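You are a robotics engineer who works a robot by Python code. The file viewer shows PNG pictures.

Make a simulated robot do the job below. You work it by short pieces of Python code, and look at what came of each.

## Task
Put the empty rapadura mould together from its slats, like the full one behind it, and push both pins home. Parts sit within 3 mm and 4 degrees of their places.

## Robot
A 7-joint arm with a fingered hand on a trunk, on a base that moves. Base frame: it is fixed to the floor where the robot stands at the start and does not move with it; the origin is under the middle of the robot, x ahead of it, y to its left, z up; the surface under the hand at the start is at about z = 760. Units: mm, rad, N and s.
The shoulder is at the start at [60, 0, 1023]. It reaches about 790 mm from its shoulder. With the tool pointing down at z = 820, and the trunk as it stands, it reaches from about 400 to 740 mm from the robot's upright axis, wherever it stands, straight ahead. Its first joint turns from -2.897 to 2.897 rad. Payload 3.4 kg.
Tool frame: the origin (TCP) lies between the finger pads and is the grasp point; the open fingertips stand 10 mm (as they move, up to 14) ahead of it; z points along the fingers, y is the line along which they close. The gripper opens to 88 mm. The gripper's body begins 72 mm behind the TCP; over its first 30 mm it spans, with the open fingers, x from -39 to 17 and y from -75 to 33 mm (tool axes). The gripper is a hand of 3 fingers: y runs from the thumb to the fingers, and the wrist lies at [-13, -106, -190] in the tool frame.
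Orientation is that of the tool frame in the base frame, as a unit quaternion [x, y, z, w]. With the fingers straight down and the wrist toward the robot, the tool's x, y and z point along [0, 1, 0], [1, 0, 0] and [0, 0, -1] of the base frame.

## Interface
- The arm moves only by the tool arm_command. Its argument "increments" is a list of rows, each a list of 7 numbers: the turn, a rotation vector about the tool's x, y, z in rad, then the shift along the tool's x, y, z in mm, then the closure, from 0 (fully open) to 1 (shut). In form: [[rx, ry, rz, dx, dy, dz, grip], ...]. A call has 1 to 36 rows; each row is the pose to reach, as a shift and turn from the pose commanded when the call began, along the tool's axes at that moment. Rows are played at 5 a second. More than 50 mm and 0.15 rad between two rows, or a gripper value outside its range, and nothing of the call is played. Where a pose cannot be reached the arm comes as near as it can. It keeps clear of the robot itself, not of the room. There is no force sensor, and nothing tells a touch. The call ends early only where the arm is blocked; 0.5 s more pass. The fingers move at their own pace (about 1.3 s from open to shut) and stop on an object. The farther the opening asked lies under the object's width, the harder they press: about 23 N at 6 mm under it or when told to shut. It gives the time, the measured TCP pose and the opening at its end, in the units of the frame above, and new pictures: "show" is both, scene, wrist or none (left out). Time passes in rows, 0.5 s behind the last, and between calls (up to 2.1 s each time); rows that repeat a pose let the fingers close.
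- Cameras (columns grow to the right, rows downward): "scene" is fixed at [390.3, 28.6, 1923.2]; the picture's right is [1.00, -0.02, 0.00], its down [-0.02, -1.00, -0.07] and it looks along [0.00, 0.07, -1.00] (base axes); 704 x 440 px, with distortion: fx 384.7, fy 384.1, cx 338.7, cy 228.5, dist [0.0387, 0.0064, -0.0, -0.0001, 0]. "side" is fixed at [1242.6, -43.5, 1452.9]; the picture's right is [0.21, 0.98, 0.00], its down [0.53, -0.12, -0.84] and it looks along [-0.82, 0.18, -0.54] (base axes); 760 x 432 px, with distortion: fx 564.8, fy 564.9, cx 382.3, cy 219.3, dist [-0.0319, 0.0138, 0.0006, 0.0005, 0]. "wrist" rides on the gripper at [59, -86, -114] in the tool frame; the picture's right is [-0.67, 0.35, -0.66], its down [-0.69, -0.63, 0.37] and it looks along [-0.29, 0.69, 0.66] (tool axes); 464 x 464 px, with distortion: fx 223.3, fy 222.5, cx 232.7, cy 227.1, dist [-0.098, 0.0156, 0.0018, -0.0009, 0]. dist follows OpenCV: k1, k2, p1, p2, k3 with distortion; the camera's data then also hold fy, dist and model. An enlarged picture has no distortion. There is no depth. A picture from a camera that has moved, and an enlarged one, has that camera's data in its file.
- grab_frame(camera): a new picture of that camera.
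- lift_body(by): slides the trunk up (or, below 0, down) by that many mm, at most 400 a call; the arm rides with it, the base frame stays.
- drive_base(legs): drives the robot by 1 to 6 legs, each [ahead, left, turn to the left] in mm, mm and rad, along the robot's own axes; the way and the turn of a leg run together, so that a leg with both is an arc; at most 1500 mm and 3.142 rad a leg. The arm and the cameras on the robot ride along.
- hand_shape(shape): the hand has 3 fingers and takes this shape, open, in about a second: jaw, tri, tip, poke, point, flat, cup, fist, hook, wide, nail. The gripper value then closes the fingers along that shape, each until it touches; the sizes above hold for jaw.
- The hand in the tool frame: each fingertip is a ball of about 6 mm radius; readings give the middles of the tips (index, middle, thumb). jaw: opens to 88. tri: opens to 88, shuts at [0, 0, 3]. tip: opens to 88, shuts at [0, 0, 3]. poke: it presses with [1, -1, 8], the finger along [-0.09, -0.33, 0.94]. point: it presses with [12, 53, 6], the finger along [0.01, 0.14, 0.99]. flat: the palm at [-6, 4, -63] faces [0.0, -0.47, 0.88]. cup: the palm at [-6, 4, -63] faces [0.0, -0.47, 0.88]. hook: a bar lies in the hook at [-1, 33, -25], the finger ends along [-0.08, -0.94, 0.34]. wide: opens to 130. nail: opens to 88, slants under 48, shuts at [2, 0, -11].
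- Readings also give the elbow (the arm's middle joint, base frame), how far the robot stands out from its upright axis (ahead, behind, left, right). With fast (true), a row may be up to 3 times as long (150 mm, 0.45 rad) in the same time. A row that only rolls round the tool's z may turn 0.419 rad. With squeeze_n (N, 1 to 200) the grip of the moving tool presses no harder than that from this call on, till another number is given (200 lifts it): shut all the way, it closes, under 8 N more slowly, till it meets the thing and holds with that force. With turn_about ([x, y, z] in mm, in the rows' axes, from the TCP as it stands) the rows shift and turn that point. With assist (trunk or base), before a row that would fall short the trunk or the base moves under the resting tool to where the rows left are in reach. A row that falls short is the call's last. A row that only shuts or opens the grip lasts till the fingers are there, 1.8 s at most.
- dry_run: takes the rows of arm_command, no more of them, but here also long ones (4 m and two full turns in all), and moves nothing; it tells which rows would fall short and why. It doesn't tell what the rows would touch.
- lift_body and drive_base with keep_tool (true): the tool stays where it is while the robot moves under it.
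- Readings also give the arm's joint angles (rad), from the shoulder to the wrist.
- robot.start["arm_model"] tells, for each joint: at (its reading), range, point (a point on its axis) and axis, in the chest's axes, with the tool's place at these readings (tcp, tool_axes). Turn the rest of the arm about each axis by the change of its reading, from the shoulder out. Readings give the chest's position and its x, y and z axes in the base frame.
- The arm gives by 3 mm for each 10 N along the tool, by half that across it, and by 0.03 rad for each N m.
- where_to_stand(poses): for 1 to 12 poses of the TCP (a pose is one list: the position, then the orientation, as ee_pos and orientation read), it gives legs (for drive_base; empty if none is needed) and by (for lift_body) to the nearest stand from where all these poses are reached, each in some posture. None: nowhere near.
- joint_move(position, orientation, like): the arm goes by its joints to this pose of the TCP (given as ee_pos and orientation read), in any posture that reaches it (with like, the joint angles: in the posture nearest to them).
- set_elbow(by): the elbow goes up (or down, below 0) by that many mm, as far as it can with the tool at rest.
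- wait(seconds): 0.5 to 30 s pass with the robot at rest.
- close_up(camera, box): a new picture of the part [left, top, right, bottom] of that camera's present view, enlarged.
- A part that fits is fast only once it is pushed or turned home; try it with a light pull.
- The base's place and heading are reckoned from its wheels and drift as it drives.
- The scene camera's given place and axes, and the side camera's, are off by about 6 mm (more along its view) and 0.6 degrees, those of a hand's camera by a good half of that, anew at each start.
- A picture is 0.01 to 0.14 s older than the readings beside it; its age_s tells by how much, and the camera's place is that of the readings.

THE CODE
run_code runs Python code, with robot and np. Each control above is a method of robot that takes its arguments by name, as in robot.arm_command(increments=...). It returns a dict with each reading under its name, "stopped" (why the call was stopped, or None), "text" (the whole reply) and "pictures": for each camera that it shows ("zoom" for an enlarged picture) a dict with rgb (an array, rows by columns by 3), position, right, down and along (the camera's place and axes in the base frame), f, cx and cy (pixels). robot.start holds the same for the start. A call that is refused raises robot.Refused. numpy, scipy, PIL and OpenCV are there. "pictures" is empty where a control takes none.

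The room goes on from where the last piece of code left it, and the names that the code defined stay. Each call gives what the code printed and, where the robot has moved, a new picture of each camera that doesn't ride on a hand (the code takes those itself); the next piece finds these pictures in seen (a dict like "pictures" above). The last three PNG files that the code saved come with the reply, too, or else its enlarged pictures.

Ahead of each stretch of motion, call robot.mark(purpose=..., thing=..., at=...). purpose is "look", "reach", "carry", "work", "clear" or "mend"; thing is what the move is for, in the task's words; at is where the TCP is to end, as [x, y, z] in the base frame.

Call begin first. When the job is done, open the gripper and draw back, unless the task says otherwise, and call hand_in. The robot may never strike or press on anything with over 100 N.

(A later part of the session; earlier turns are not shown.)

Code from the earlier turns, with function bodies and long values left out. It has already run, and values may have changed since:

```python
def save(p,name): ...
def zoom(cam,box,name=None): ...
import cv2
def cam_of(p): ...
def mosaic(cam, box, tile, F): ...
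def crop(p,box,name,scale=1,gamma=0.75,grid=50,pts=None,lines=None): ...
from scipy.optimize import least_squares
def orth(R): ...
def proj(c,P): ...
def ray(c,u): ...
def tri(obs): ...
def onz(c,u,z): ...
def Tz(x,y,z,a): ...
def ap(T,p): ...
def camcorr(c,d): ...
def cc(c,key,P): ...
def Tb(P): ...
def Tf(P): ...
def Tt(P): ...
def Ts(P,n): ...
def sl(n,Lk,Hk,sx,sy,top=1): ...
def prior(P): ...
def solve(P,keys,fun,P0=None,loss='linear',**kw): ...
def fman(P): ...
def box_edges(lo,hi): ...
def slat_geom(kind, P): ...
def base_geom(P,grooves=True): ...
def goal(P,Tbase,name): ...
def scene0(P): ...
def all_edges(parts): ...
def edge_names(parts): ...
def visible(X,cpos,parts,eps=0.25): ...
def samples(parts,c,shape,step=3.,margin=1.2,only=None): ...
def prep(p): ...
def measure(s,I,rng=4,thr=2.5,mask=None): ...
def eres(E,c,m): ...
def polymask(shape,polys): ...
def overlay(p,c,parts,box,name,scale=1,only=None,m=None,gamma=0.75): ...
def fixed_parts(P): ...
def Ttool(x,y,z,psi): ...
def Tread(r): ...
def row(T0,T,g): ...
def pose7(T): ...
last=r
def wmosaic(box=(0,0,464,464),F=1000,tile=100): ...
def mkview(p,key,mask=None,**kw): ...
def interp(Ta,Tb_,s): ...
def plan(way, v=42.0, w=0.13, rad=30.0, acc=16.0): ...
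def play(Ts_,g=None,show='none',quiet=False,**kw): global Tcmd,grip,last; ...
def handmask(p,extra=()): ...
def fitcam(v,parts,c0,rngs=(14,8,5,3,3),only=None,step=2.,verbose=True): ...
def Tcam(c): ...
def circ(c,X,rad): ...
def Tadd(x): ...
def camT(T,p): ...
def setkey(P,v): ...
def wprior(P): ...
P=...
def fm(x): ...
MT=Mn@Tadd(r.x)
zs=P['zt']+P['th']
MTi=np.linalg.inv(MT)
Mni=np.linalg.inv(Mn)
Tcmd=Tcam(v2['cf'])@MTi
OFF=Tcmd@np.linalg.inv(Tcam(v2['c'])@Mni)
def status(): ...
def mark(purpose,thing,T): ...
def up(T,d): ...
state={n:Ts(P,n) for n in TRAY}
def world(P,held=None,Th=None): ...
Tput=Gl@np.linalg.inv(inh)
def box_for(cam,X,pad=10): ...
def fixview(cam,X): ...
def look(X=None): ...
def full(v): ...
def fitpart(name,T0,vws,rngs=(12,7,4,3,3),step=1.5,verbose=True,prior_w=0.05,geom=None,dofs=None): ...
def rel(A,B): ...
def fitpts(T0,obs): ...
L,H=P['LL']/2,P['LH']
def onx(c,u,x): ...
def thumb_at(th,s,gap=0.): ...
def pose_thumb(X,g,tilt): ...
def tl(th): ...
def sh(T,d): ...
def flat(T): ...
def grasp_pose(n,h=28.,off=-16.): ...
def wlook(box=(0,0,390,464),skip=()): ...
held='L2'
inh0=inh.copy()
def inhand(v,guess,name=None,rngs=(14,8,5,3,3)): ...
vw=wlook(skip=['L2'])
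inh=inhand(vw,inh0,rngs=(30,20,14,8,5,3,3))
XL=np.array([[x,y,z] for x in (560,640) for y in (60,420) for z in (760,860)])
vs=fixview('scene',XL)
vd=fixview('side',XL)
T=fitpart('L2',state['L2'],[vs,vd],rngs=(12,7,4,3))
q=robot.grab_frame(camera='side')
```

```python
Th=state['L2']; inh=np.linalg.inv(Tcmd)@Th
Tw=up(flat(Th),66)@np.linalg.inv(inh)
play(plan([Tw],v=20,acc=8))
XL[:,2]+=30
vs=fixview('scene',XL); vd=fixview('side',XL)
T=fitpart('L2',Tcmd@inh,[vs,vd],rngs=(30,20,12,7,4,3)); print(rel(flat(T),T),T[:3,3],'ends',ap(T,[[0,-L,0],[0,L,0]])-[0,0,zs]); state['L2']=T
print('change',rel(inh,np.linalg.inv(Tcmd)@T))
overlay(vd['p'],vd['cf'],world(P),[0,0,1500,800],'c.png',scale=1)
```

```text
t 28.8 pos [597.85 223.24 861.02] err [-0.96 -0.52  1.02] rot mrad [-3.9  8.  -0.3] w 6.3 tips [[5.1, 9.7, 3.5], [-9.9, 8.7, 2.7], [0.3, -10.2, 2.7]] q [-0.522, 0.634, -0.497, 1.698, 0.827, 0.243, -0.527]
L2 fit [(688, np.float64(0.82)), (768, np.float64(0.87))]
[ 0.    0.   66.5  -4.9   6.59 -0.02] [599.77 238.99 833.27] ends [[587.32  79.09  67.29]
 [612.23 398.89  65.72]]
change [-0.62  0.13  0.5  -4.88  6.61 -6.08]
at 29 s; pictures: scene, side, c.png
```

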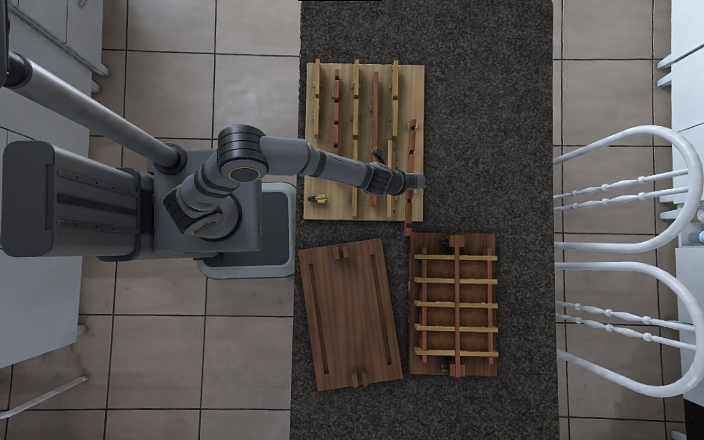

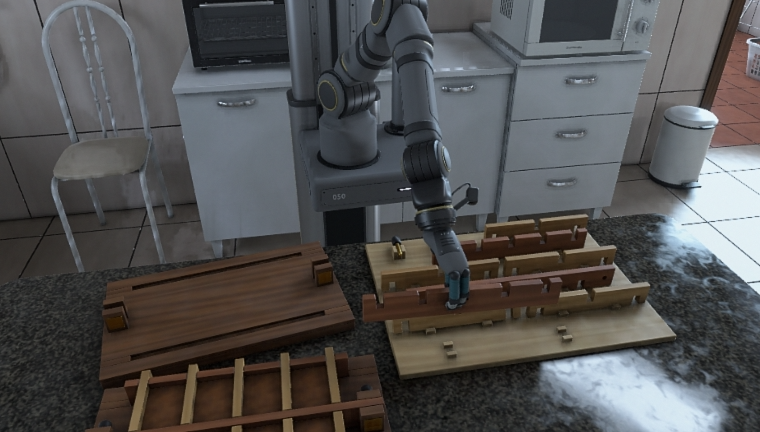

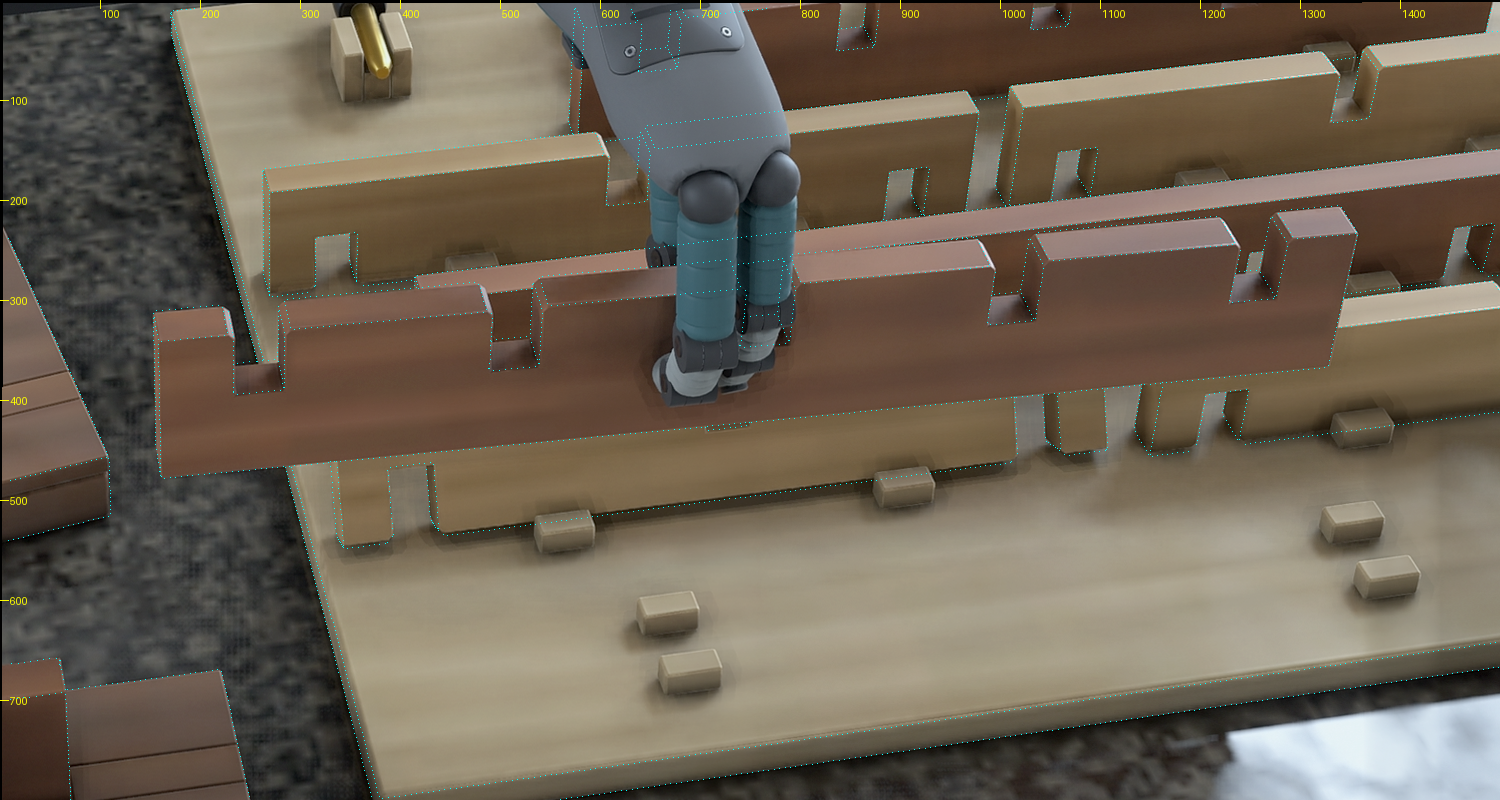

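```python
inh=np.linalg.inv(Tcmd)@state['L2']
Gl=goal(P,Tb(P),'Lf'); Tput=Gl@np.linalg.inv(inh)
mark('carry','long slat',Tput)
play(plan([up(Tput,60),up(Tput,19)],v=38,rad=30,acc=9))
XB=ap(Tb(P),[[x,y,z] for x in (-130,130) for y in (-210,210) for z in (0,70)])
def joint(name,T0,vw,fixed,rngs=(20,12,7,4,3,3),geom=None,wprior=(1.5,0.004),verbose=True,w_w=1.0):
    g=geom if geom is not None else slat_geom(name[0],P)
    T=T0; c0=vw['c0']; xc=np.zeros(6); sc=np.array([1,1,1,.004,.004,.004])
    st=[p for p in world(P) if p[0]!=name]
    for rng in rngs:
        c=camcorr(c0,xc*sc); parts=[(name,T,g)]+st; ne=len(g[0]); Es=all_edges(st)
        mw=measure(samples(parts,c,vw['p']['rgb'].shape,step=1.5),vw['I'],rng=rng,mask=vw['mask'])
        ms=[]
        for v in fixed:
            try: ms.append((v,measure(samples(parts,v['cf'],v['p']['rgb'].shape,step=1.5,only=[name]),v['I'],rng=min(rng,12),mask=v['mask'])))
            except Exception: pass
        s=max(1,rng/4)
        def f(x):
            E=np.concatenate([ap(T@Tadd(x[:6]*sc),g[0]),Es])
            return np.concatenate([w_w*eres(E,camcorr(c0,x[6:]*sc),mw)/s]+[eres(E,v['cf'],m)/s for v,m in ms]+[x[:6]*.02,x[6:]*sc/np.repeat(wprior,3)])
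        r=least_squares(f,np.r_[np.zeros(6),xc],loss='cauchy'); T=T@Tadd(r.x[:6]*sc); xc=r.x[6:]
    vw['cf']=camcorr(c0,xc*sc); vw['T']=Tcam(vw['cf'])@MTi
    if verbose:
        E=np.concatenate([ap(T,g[0]),Es]); e=np.abs(eres(E,vw['cf'],mw)); k=mw['ids']<ne
        print('wrist part',k.sum(),np.median(e[k]).round(2),'static',(~k).sum(),np.median(e[~k]).round(2),[(len(m['u']),float(np.median(np.abs(eres(E,v['cf'],m))).round(2))) for v,m in ms if len(m['u'])],'true-cmd',rel(Tcmd,vw['T']))
    return T
def wview(box=(0,0,390,464)):
    p=wmosaic(box); v=mkview(p,'W',handmask(p)); v['c0']=v['cf']=camT(OFF@Tcam(v['c'])@Mni@MT,p); return v
def observe(G,X=None,show=True):
    global vw,vs,vd,inh
    X=XB if X is None else X
    vw=wview(); vs=fixview('scene',X); vd=fixview('side',X)
    T=joint(held,Tcmd@inh,vw,[vs,vd]); state[held]=T
    h=np.linalg.inv(Tcmd)@T; print('in-hand change',rel(inh,h)); inh=h
    Lh={'L':P['LL'],'C':P['CL'],'B':P['BL']}[held[0]]/2
    print('vs goal',rel(G,T),'ends',ap(np.linalg.inv(G)@T,[[0,-Lh,0],[0,Lh,0]]).round(2).tolist())
    if show:
        parts=world(P)
        overlay(vw['p'],vw['cf'],parts,[0,0,2100,2400],'a.png',scale=0.48)
        overlay(vs['p'],vs['cf'],parts,[50,30,800,1050],'b.png',scale=1)
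        overlay(vd['p'],vd['cf'],parts,[150,200,1800,1150],'c.png',scale=0.9)
    return T
T=observe(Gl)
T2=fitpart(held,T,[vs,vd],rngs=(4,3)); print('fixed cams only',rel(Gl,T2))
```

```text
t 32.3 pos [ 518.64 -148.57  821.34] err [-0.02 -0.75  2.92] rot mrad [-5.8  4.2 -0.5] w 7.2 tips [[5.1, 9.7, 3.5], [-9.3, 8.9, 3.2], [-0.7, -10.2, 2.6]] q [0.675, 0.869, -0.14, 1.347, 1.049, 0.805, -1.655]
wrist part 135 1.28 static 2524 0.45 [(284, 1.65), (678, 0.69)] true-cmd [-3.42  1.66 -2.62  5.36 -4.23 -2.01]
in-hand change [  0.41  -4.39   0.72 -44.55  -3.44   2.35]
vs goal [  0.41  -4.39  19.72 -44.55  -3.44   2.35] ends [[0.77, -164.61, 26.86], [0.04, 155.84, 12.57]]
L2 fit [(328, np.float64(1.13)), (702, np.float64(0.53))]
fixed cams only [  0.05  -4.8   19.3  -61.39  -7.68  21.18]
at 32 s; pictures: scene, side, a.png, b.png, c.png
```

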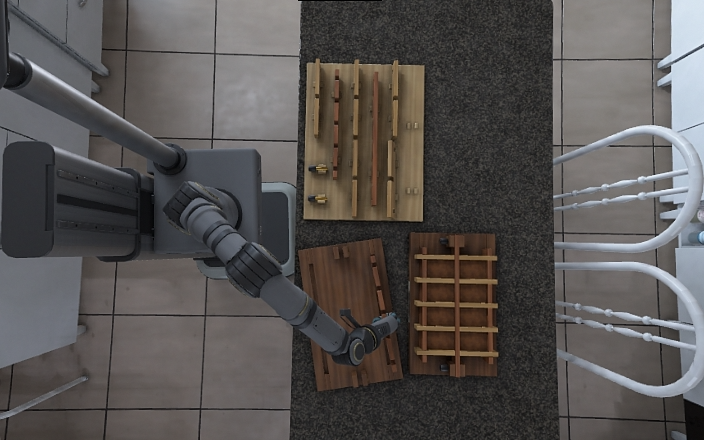

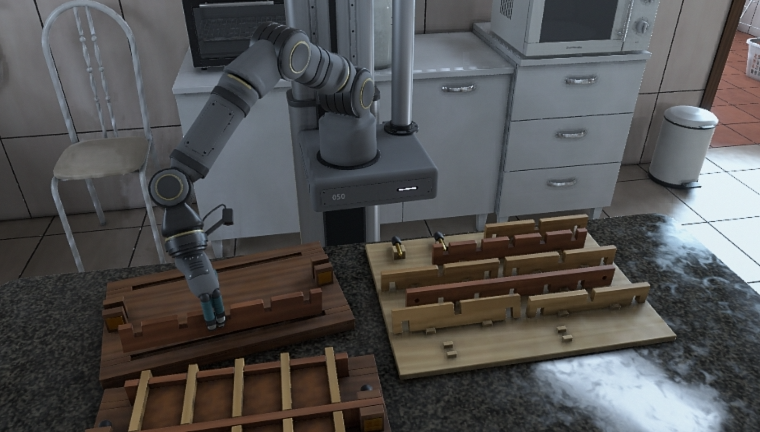

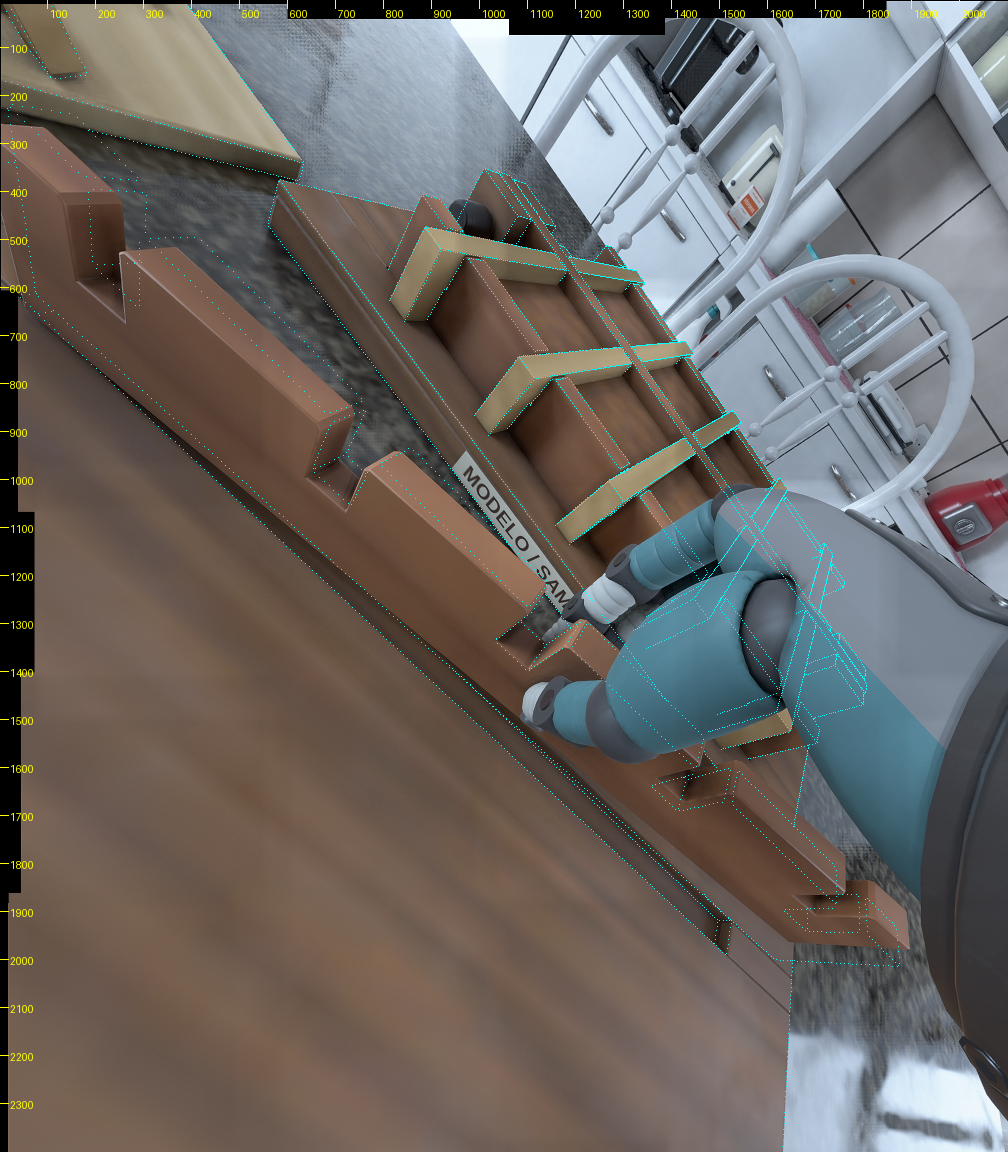

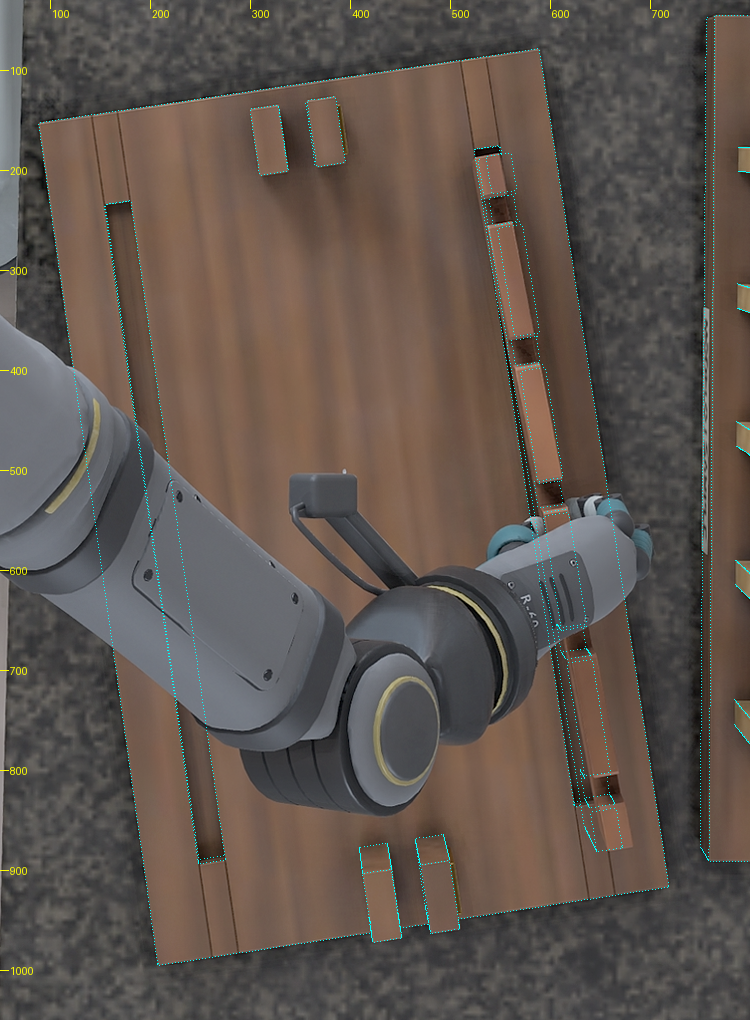

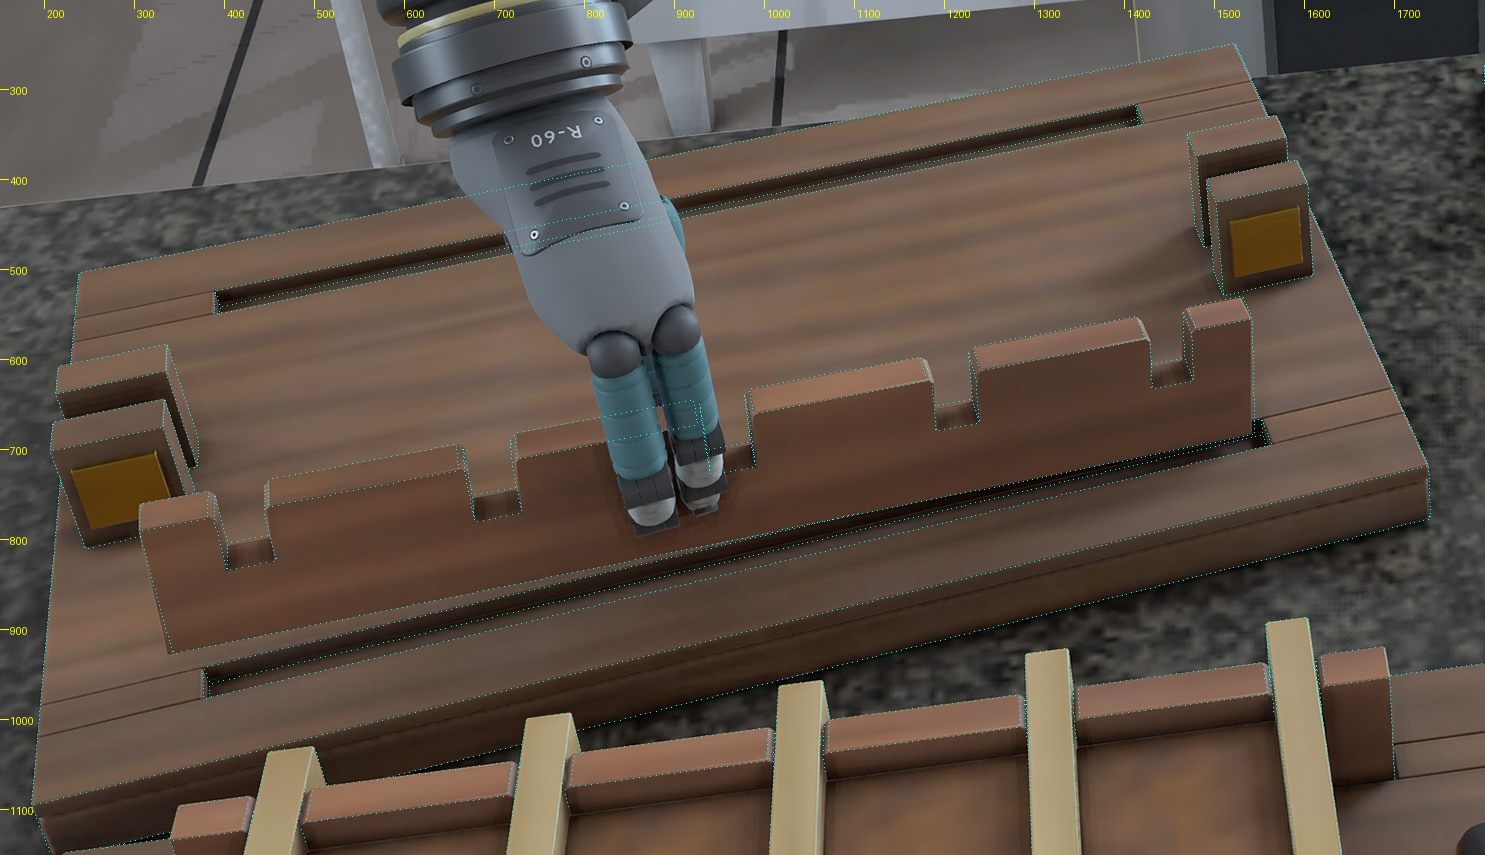

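```python
def gradmap(v,sig):
    k=('g',sig)
    if k not in v:
        im=v['I']['im']
        gx=np.stack([cv2.GaussianBlur(cv2.Sobel(im[...,c],cv2.CV_32F,1,0,ksize=3)/8,(0,0),0.8) for c in range(3)],-1)
        gy=np.stack([cv2.GaussianBlur(cv2.Sobel(im[...,c],cv2.CV_32F,0,1,ksize=3)/8,(0,0),0.8) for c in range(3)],-1)
        val=v['I']['valid']&(~v['mask'] if v['mask'] is not None else True)
        a=(gx*gx).sum(2);b=(gx*gy).sum(2);c=(gy*gy).sum(2); tr=a+c+1e-6; w=np.minimum(np.sqrt(tr/3),3.)/tr*val
        v[k]=np.stack([cv2.GaussianBlur((q*w).astype(np.float32),(0,0),sig) for q in (a-c,2*b)],-1)
    return v[k]
def coarse(name,T0,vws,pivot,geom=None,span=(.14,.1,.1),tspan=(2,4,2),sig=(5,3),n=2500,seed=0):
    g=geom if geom is not None else slat_geom(name[0],P)
    parts=[(name,T0,g)]+[p for p in world(P) if p[0]!=name]
    S=[]
    for v,sg in zip(vws,[sig[0]]+[sig[1]]*5):
        try: s=samples(parts,v['cf'],v['p']['rgb'].shape,step=4,only=[name])
        except Exception: continue
        E=g[0]; X=E[s['ids'],0]+(E[s['ids'],1]-E[s['ids'],0])*s['ts'][:,None]
        S.append((v,gradmap(v,sg),X,np.c_[s['n'][:,0]**2-s['n'][:,1]**2,2*s['n'][:,0]*s['n'][:,1]],sg))
    A=Tadd(np.r_[pivot,0,0,0]); Ai=np.linalg.inv(A)
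    def score(x):
        T=T0@A@Tadd(x)@Ai; t=0
        for v,G,X,nn,sg in S:
            u=np.round(proj(v['cf'],ap(T,X))).astype(int); ok=(u[:,0]>=0)&(u[:,1]>=0)&(u[:,0]<G.shape[1])&(u[:,1]<G.shape[0])
            t+=(G[u[ok,1],u[ok,0]]*nn[ok]).sum()*np.sqrt(sg)
        return t
    rs=np.random.RandomState(seed); sp=np.r_[tspan,span]
    xs=rs.uniform(-1,1,(n,6))*sp; xs[0]=0; sc=np.array([score(x) for x in xs])
    for k in (0.3,0.15,0.08,0.04):
        top=xs[np.argsort(-sc)[:12]]; xs=np.concatenate([top]+[t+rs.randn(70,6)*sp*k*np.array([1,1,1,.5,1,.5]) for t in top]); sc=np.array([score(x) for x in xs])
    x=xs[sc.argmax()]; return T0@A@Tadd(x)@Ai
def observe(G,X=None,show=True,new=True,span=(.12,.1,.08)):
    global vw,vs,vd,inh
    X=XB if X is None else X
    if new: vw=wview(); vs=fixview('scene',X); vd=fixview('side',X)
    T=Tcmd@inh
    parts=world(P,held,T)
    vw['cf'],_=fitcam(vw,parts,vw['c0'],rngs=(14,8,5,3),only=[q[0] for q in parts if q[0]!=held],verbose=False)
    T=coarse(held,T,[vw,vs,vd],np.linalg.inv(inh)[:3,3],span=span)
    c0=vw['c0']; vw['c0']=vw['cf']
    T=joint(held,T,vw,[vs,vd],rngs=(7,4,3,3)); state[held]=T; vw['c0']=c0
    h=np.linalg.inv(Tcmd)@T; print('in-hand change',rel(inh,h)); inh=h
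    Lh={'L':P['LL'],'C':P['CL'],'B':P['BL']}[held[0]]/2
    print('vs goal',rel(G,T),'ends',ap(np.linalg.inv(G)@T,[[0,-Lh,0],[0,Lh,0]]).round(2).tolist())
    print('tips in slat',ap(np.linalg.inv(T)@vw['T'],last['fingertips']).round(1).tolist())
    if show:
        parts=world(P)
        overlay(vw['p'],vw['cf'],parts,[0,0,2100,2400],'a.png',scale=0.48)
        overlay(vs['p'],vs['cf'],parts,[50,30,800,1050],'b.png',scale=1)
        overlay(vd['p'],vd['cf'],parts,[150,200,1800,1150],'c.png',scale=0.9)
    return T
import time; t0=time.time()
T=observe(Gl,new=False); print(time.time()-t0)
T2=fitpart(held,T,[vs,vd],rngs=(4,3)); print('fixed cams only',rel(Gl,T2))
T2=fitpart(held,T,[vw],rngs=(4,3)); print('wrist only',rel(Gl,T2))
```

```text
wrist part 640 0.43 static 2600 0.46 [(183, 0.51), (659, 0.56)] true-cmd [-3.35  1.75 -2.53  5.13 -4.48 -1.89]
in-hand change [  2.57  -0.48  -0.11 -25.68 -60.92  31.63]
vs goal [  2.98  -4.87  19.64 -70.2  -63.69  35.29] ends [[8.28, -164.76, 31.06], [-2.31, 155.03, 8.22]]
tips in slat [[9.6, -9.9, 24.5], [9.4, -24.3, 23.2], [-10.0, -16.6, 24.9]]
16.002138376235962
L2 fit [(180, np.float64(0.26)), (617, np.float64(0.39))]
fixed cams only [  2.18  -4.84  19.59 -69.88 -44.1   33.71]
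L2 fit [(666, np.float64(0.38))]
wrist only [  2.95  -4.95  19.74 -69.57 -65.21  35.93]
at 32 s; pictures: a.png, b.png, c.png
```

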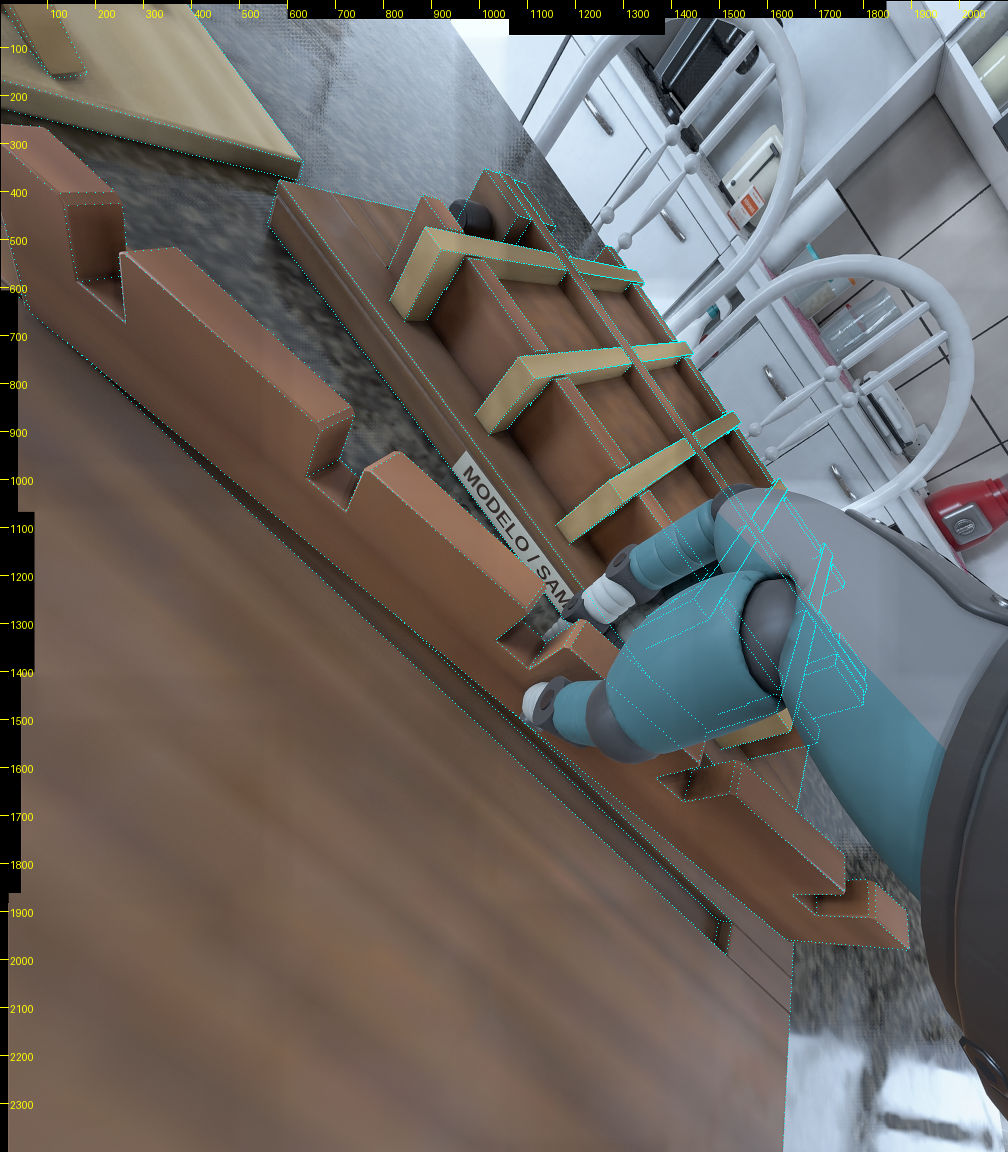

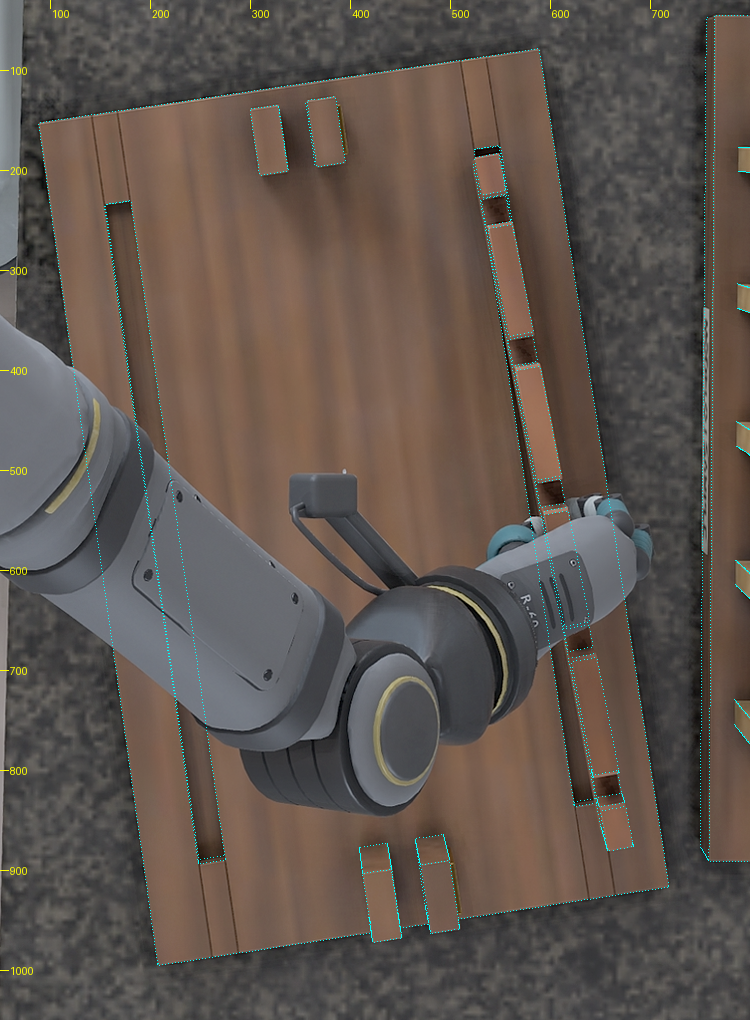

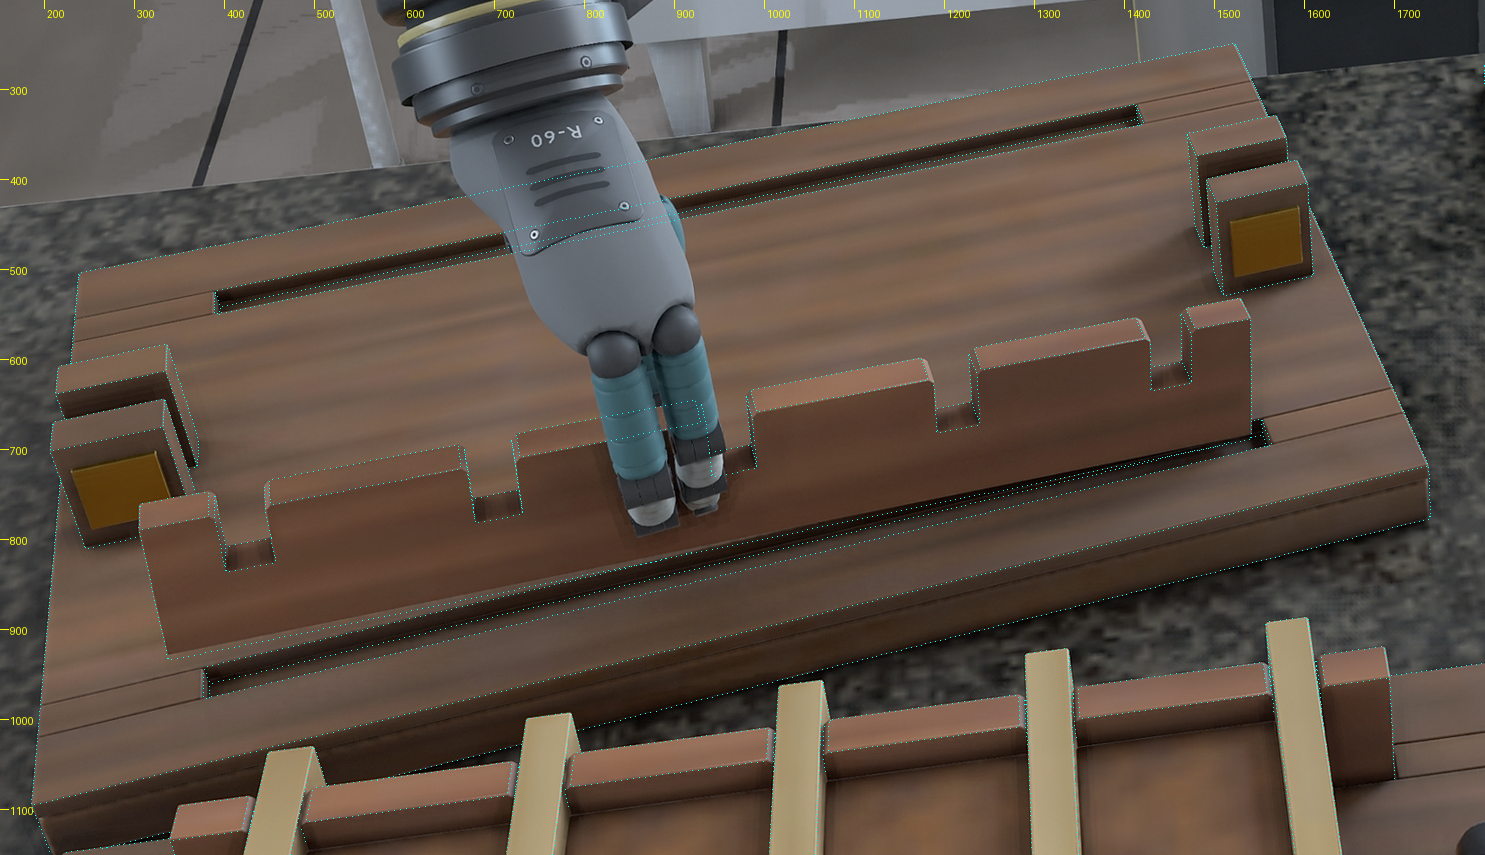

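```python
def fitdims(name,T,vws,dk,rngs=(5,4,3)):
    Q=dict(P); sc=np.array([1,1,1,.004,.004,.004])
    for rng in rngs:
        parts=[(name,T,slat_geom(name[0],Q))]+[p for p in world(P) if p[0]!=name]
        ms=[measure(samples(parts,v['cf'],v['p']['rgb'].shape,step=1.,only=[name]),v['I'],rng=rng,mask=v['mask']) for v in vws]
        def f(x):
            R=dict(Q); R.update({k:Q[k]+d for k,d in zip(dk,x[6:])})
            E=ap(T@Tadd(x[:6]*sc),slat_geom(name[0],R)[0])
            return np.concatenate([eres(E,v['cf'],m) for v,m in zip(vws,ms)]+[x*.05])
        r=least_squares(f,np.zeros(6+len(dk)),loss='cauchy'); T=T@Tadd(r.x[:6]*sc); Q.update({k:Q[k]+d for k,d in zip(dk,r.x[6:])})
    print({k:round(float(Q[k]),2) for k in dk},np.median(np.abs(r.fun)).round(2)); return T,Q
T3,Q=fitdims(held,T,[vw,vs,vd],['LH','T','LL','Ln','nw','p']); print(rel(Gl,T3))
crop(vd['p'],[280,720,560,1000],'a.png',scale=3.5,gamma=.6)
crop(vd['p'],[1380,500,1660,780],'b.png',scale=3.5,gamma=.6)
crop(vw['p'],[1450,1750,1950,2100],'c.png',scale=2,gamma=.6)
```

```text
{'LH': 45.66, 'T': 11.93, 'LL': 320.56, 'Ln': 20.33, 'nw': 13.12, 'p': 67.28} 0.28
[  2.11  -4.8   21.07 -70.56 -45.85  34.65]
at 32 s; pictures: a.png, b.png, c.png
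```

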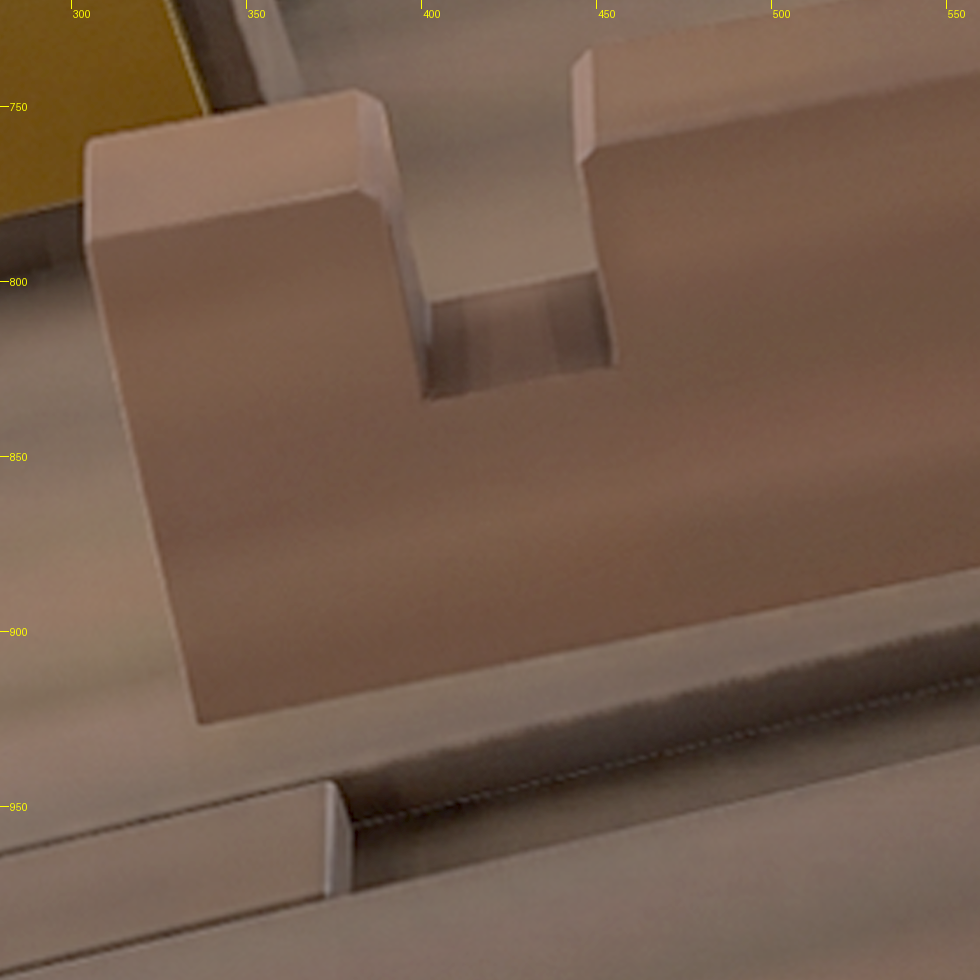

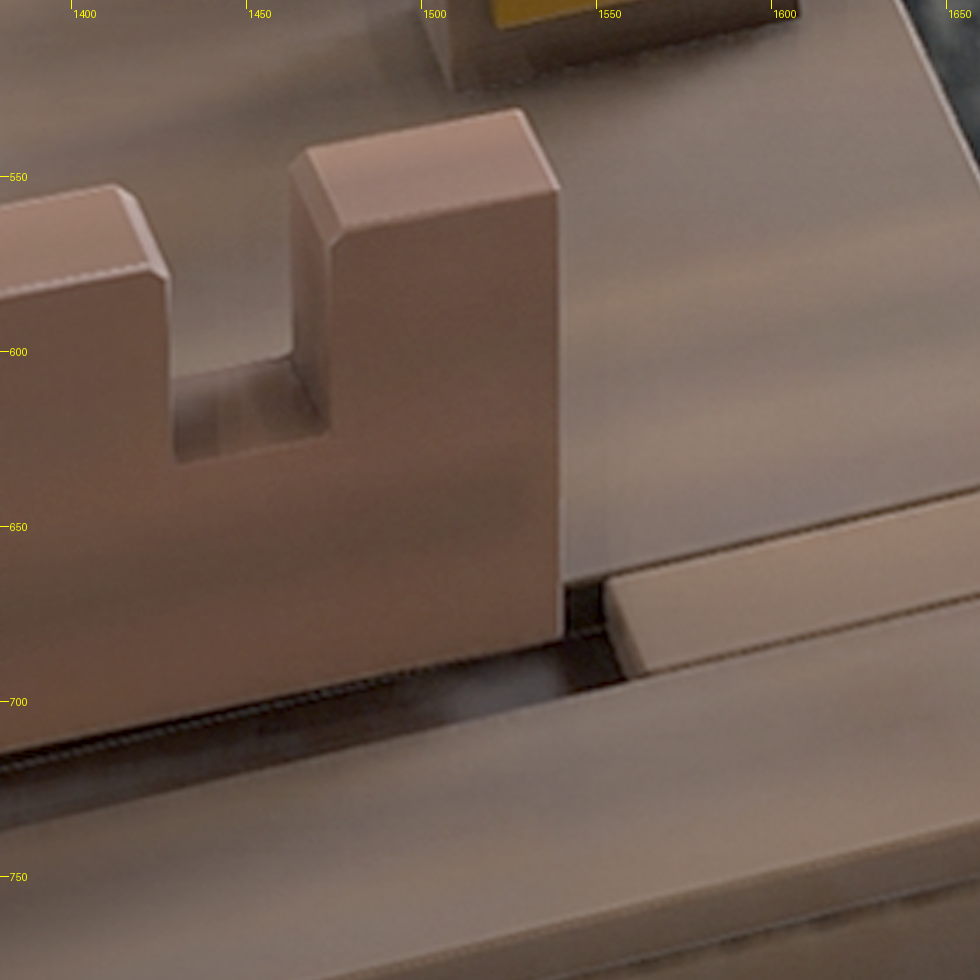

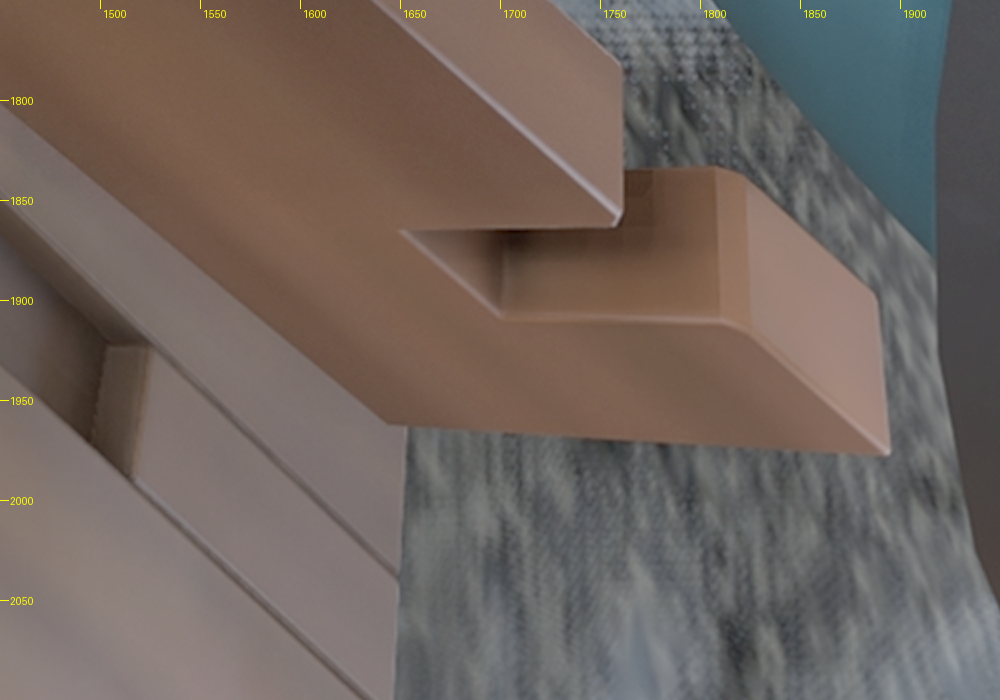

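```python
P.update(LH=45.75,CH=39.8,BH=39.8,Cb=20.3,Bn=20.2,zc=0.5,zB=0.5,gd=5.6,nw=13.15,LL=320.6)
for n in state:
    if n!=held: state[n]=state[n]@Tadd([0,0,1.33,0,0,0])
zs+=1.33
def Ts(P,n): return Tz(P[n+'x'],P[n+'y'],zs,P[n+'a'])
Gl=goal(P,Tb(P),'Lf'); L=P['LL']/2; H=P['LH']
state[held]=T3; inh=np.linalg.inv(Tcmd)@T3
def endpose(G,yend,z,pitch,dy=0.,dx=0.):
    # bottom end point (0,yend,0) of the slat at (dx,yend+dy,z) of the goal frame
    return G@Tadd([dx,yend+dy,z,pitch,0,0])@Tadd([0,-yend,0,0,0,0])
def toolfor(Tslat): return Tslat@np.linalg.inv(inh)
Tw=toolfor(endpose(Gl,L,5.6+3,-0.05,dy=-1.5))
play(plan([Tw],v=8,w=0.03,acc=4))
T=observe(Gl,show=False,span=(.06,.06,.05))
overlay(vd['p'],vd['cf'],world(P),[150,200,1800,1150],'c.png',scale=0.9)
```

```text
t 33.5 pos [ 516.24 -146.66  818.14] err [-0.65 -1.7   2.95] rot mrad [-5.6  0.6  2.8] w 7.2 tips [[5.1, 9.7, 3.5], [-9.3, 8.9, 3.2], [0.0, -11.2, 3.0]] q [0.646, 0.876, -0.168, 1.337, 1.018, 0.806, -1.574]
wrist part 653 0.32 static 2688 0.49 [(464, 0.31), (744, 0.39)] true-cmd [-3.18  1.96 -2.42  0.72 -4.24 -6.04]
in-hand change [ 0.39  0.39 -0.27 -0.46 -6.6  -0.78]
vs goal [  0.39  -0.92  16.32 -50.46  -6.62  -0.62] ends [[0.27, -161.02, 24.41], [0.52, 159.17, 8.24]]
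tips in slat [[10.0, -10.1, 23.4], [9.9, -24.5, 22.1], [-10.7, -16.2, 23.1]]
at 34 s; pictures: scene, side, c.png
```

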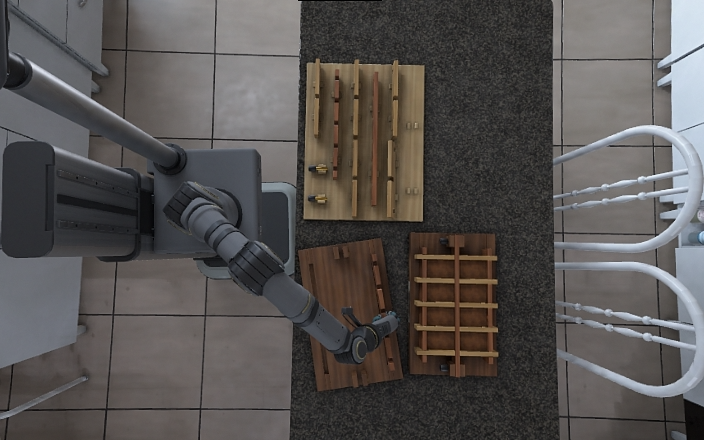

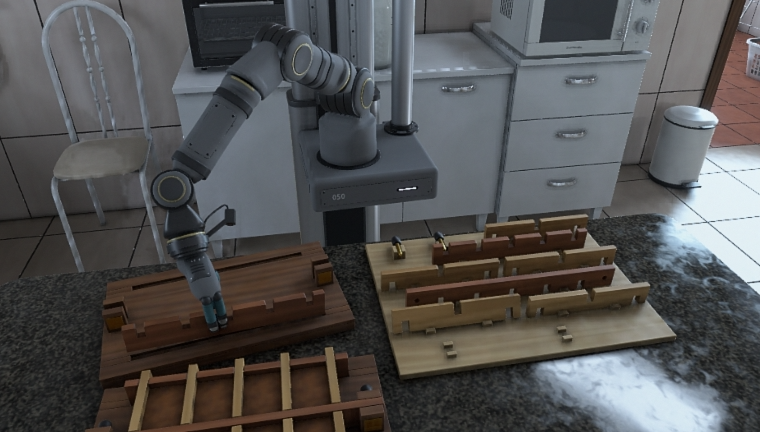

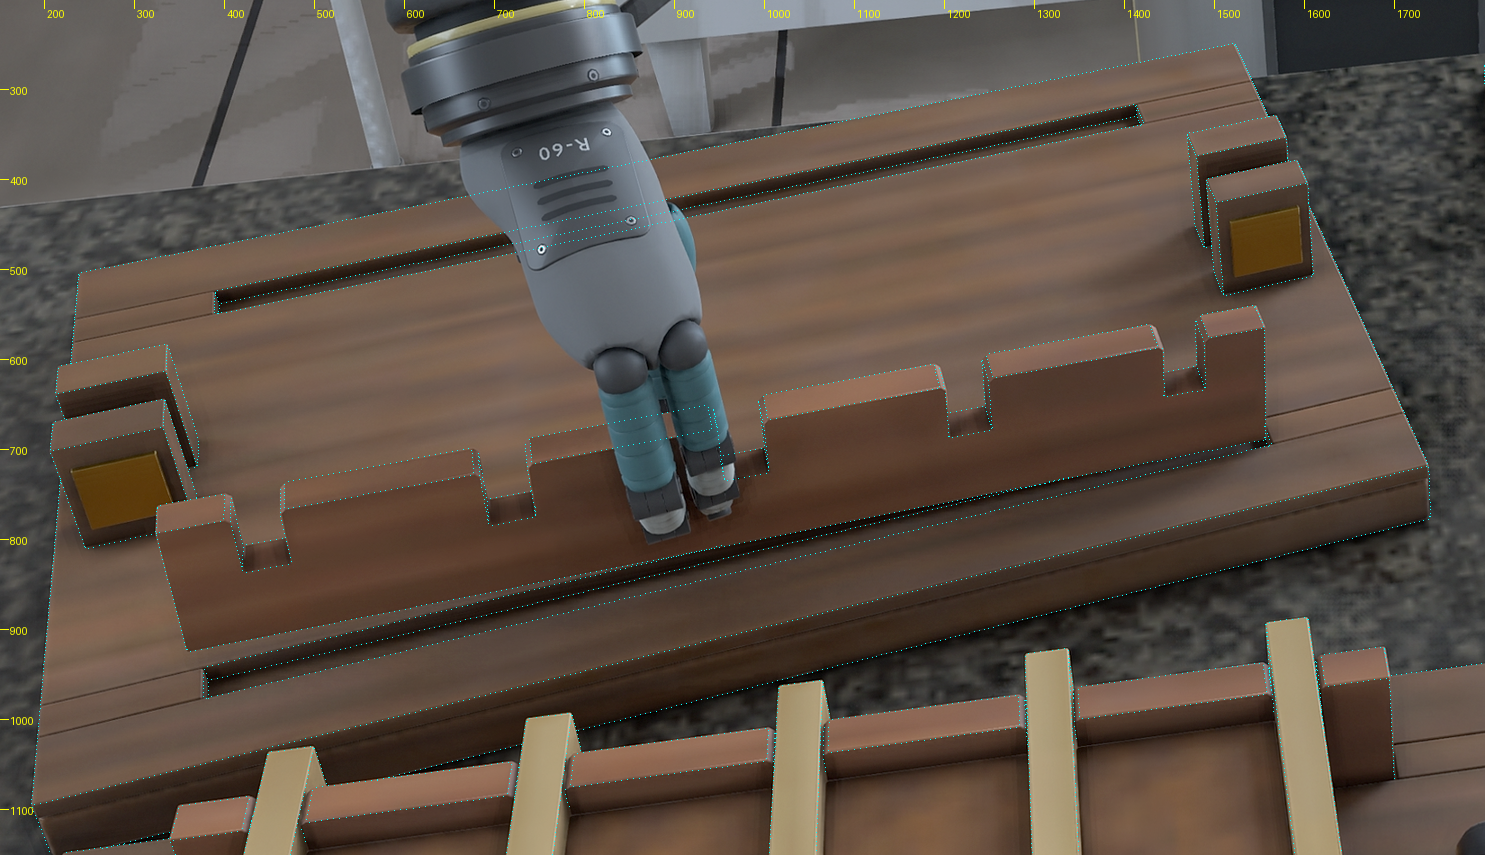

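```python
seq=[(6,-.05,-1.2),(3,-.048,-.8),(1,-.04,0),(0,-.028,.3),(0,-.017,.3),(-.2,-.008,.2),(-.5,0,0)]
play([toolfor(endpose(Gl,L,z,p,dy=dy)) for z,p,dy in seq])
T=observe(Gl,show=False,span=(.05,.05,.03))
overlay(vd['p'],vd['cf'],world(P),[150,200,1800,1150],'c.png',scale=0.9)
```

```text
t 35.3 pos [ 516.83 -147.75  800.04] err [ 0.11 -2.45  2.27] rot mrad [-6.2  1.5  3.1] w 7.2 tips [[5.1, 9.7, 3.5], [-9.3, 8.9, 3.2], [0.0, -11.2, 3.0]] q [0.648, 0.949, -0.188, 1.272, 1.044, 0.857, -1.56]
wrist part 520 0.41 static 2678 0.51 [(488, 0.3), (530, 0.39)] true-cmd [-3.54  2.07 -2.84  1.49 -5.39 -5.3 ]
in-hand change [ 0.21 -0.3   0.65  0.17 -4.57 -1.63]
vs goal [ 0.21 -0.3   0.15  0.17 -4.57 -1.63] ends [[-0.06, -160.6, 0.12], [0.47, 160.0, 0.18]]
tips in slat [[10.0, -10.2, 23.1], [9.9, -24.5, 21.8], [-10.6, -16.3, 22.9]]
at 35 s; pictures: scene, side, c.png
```

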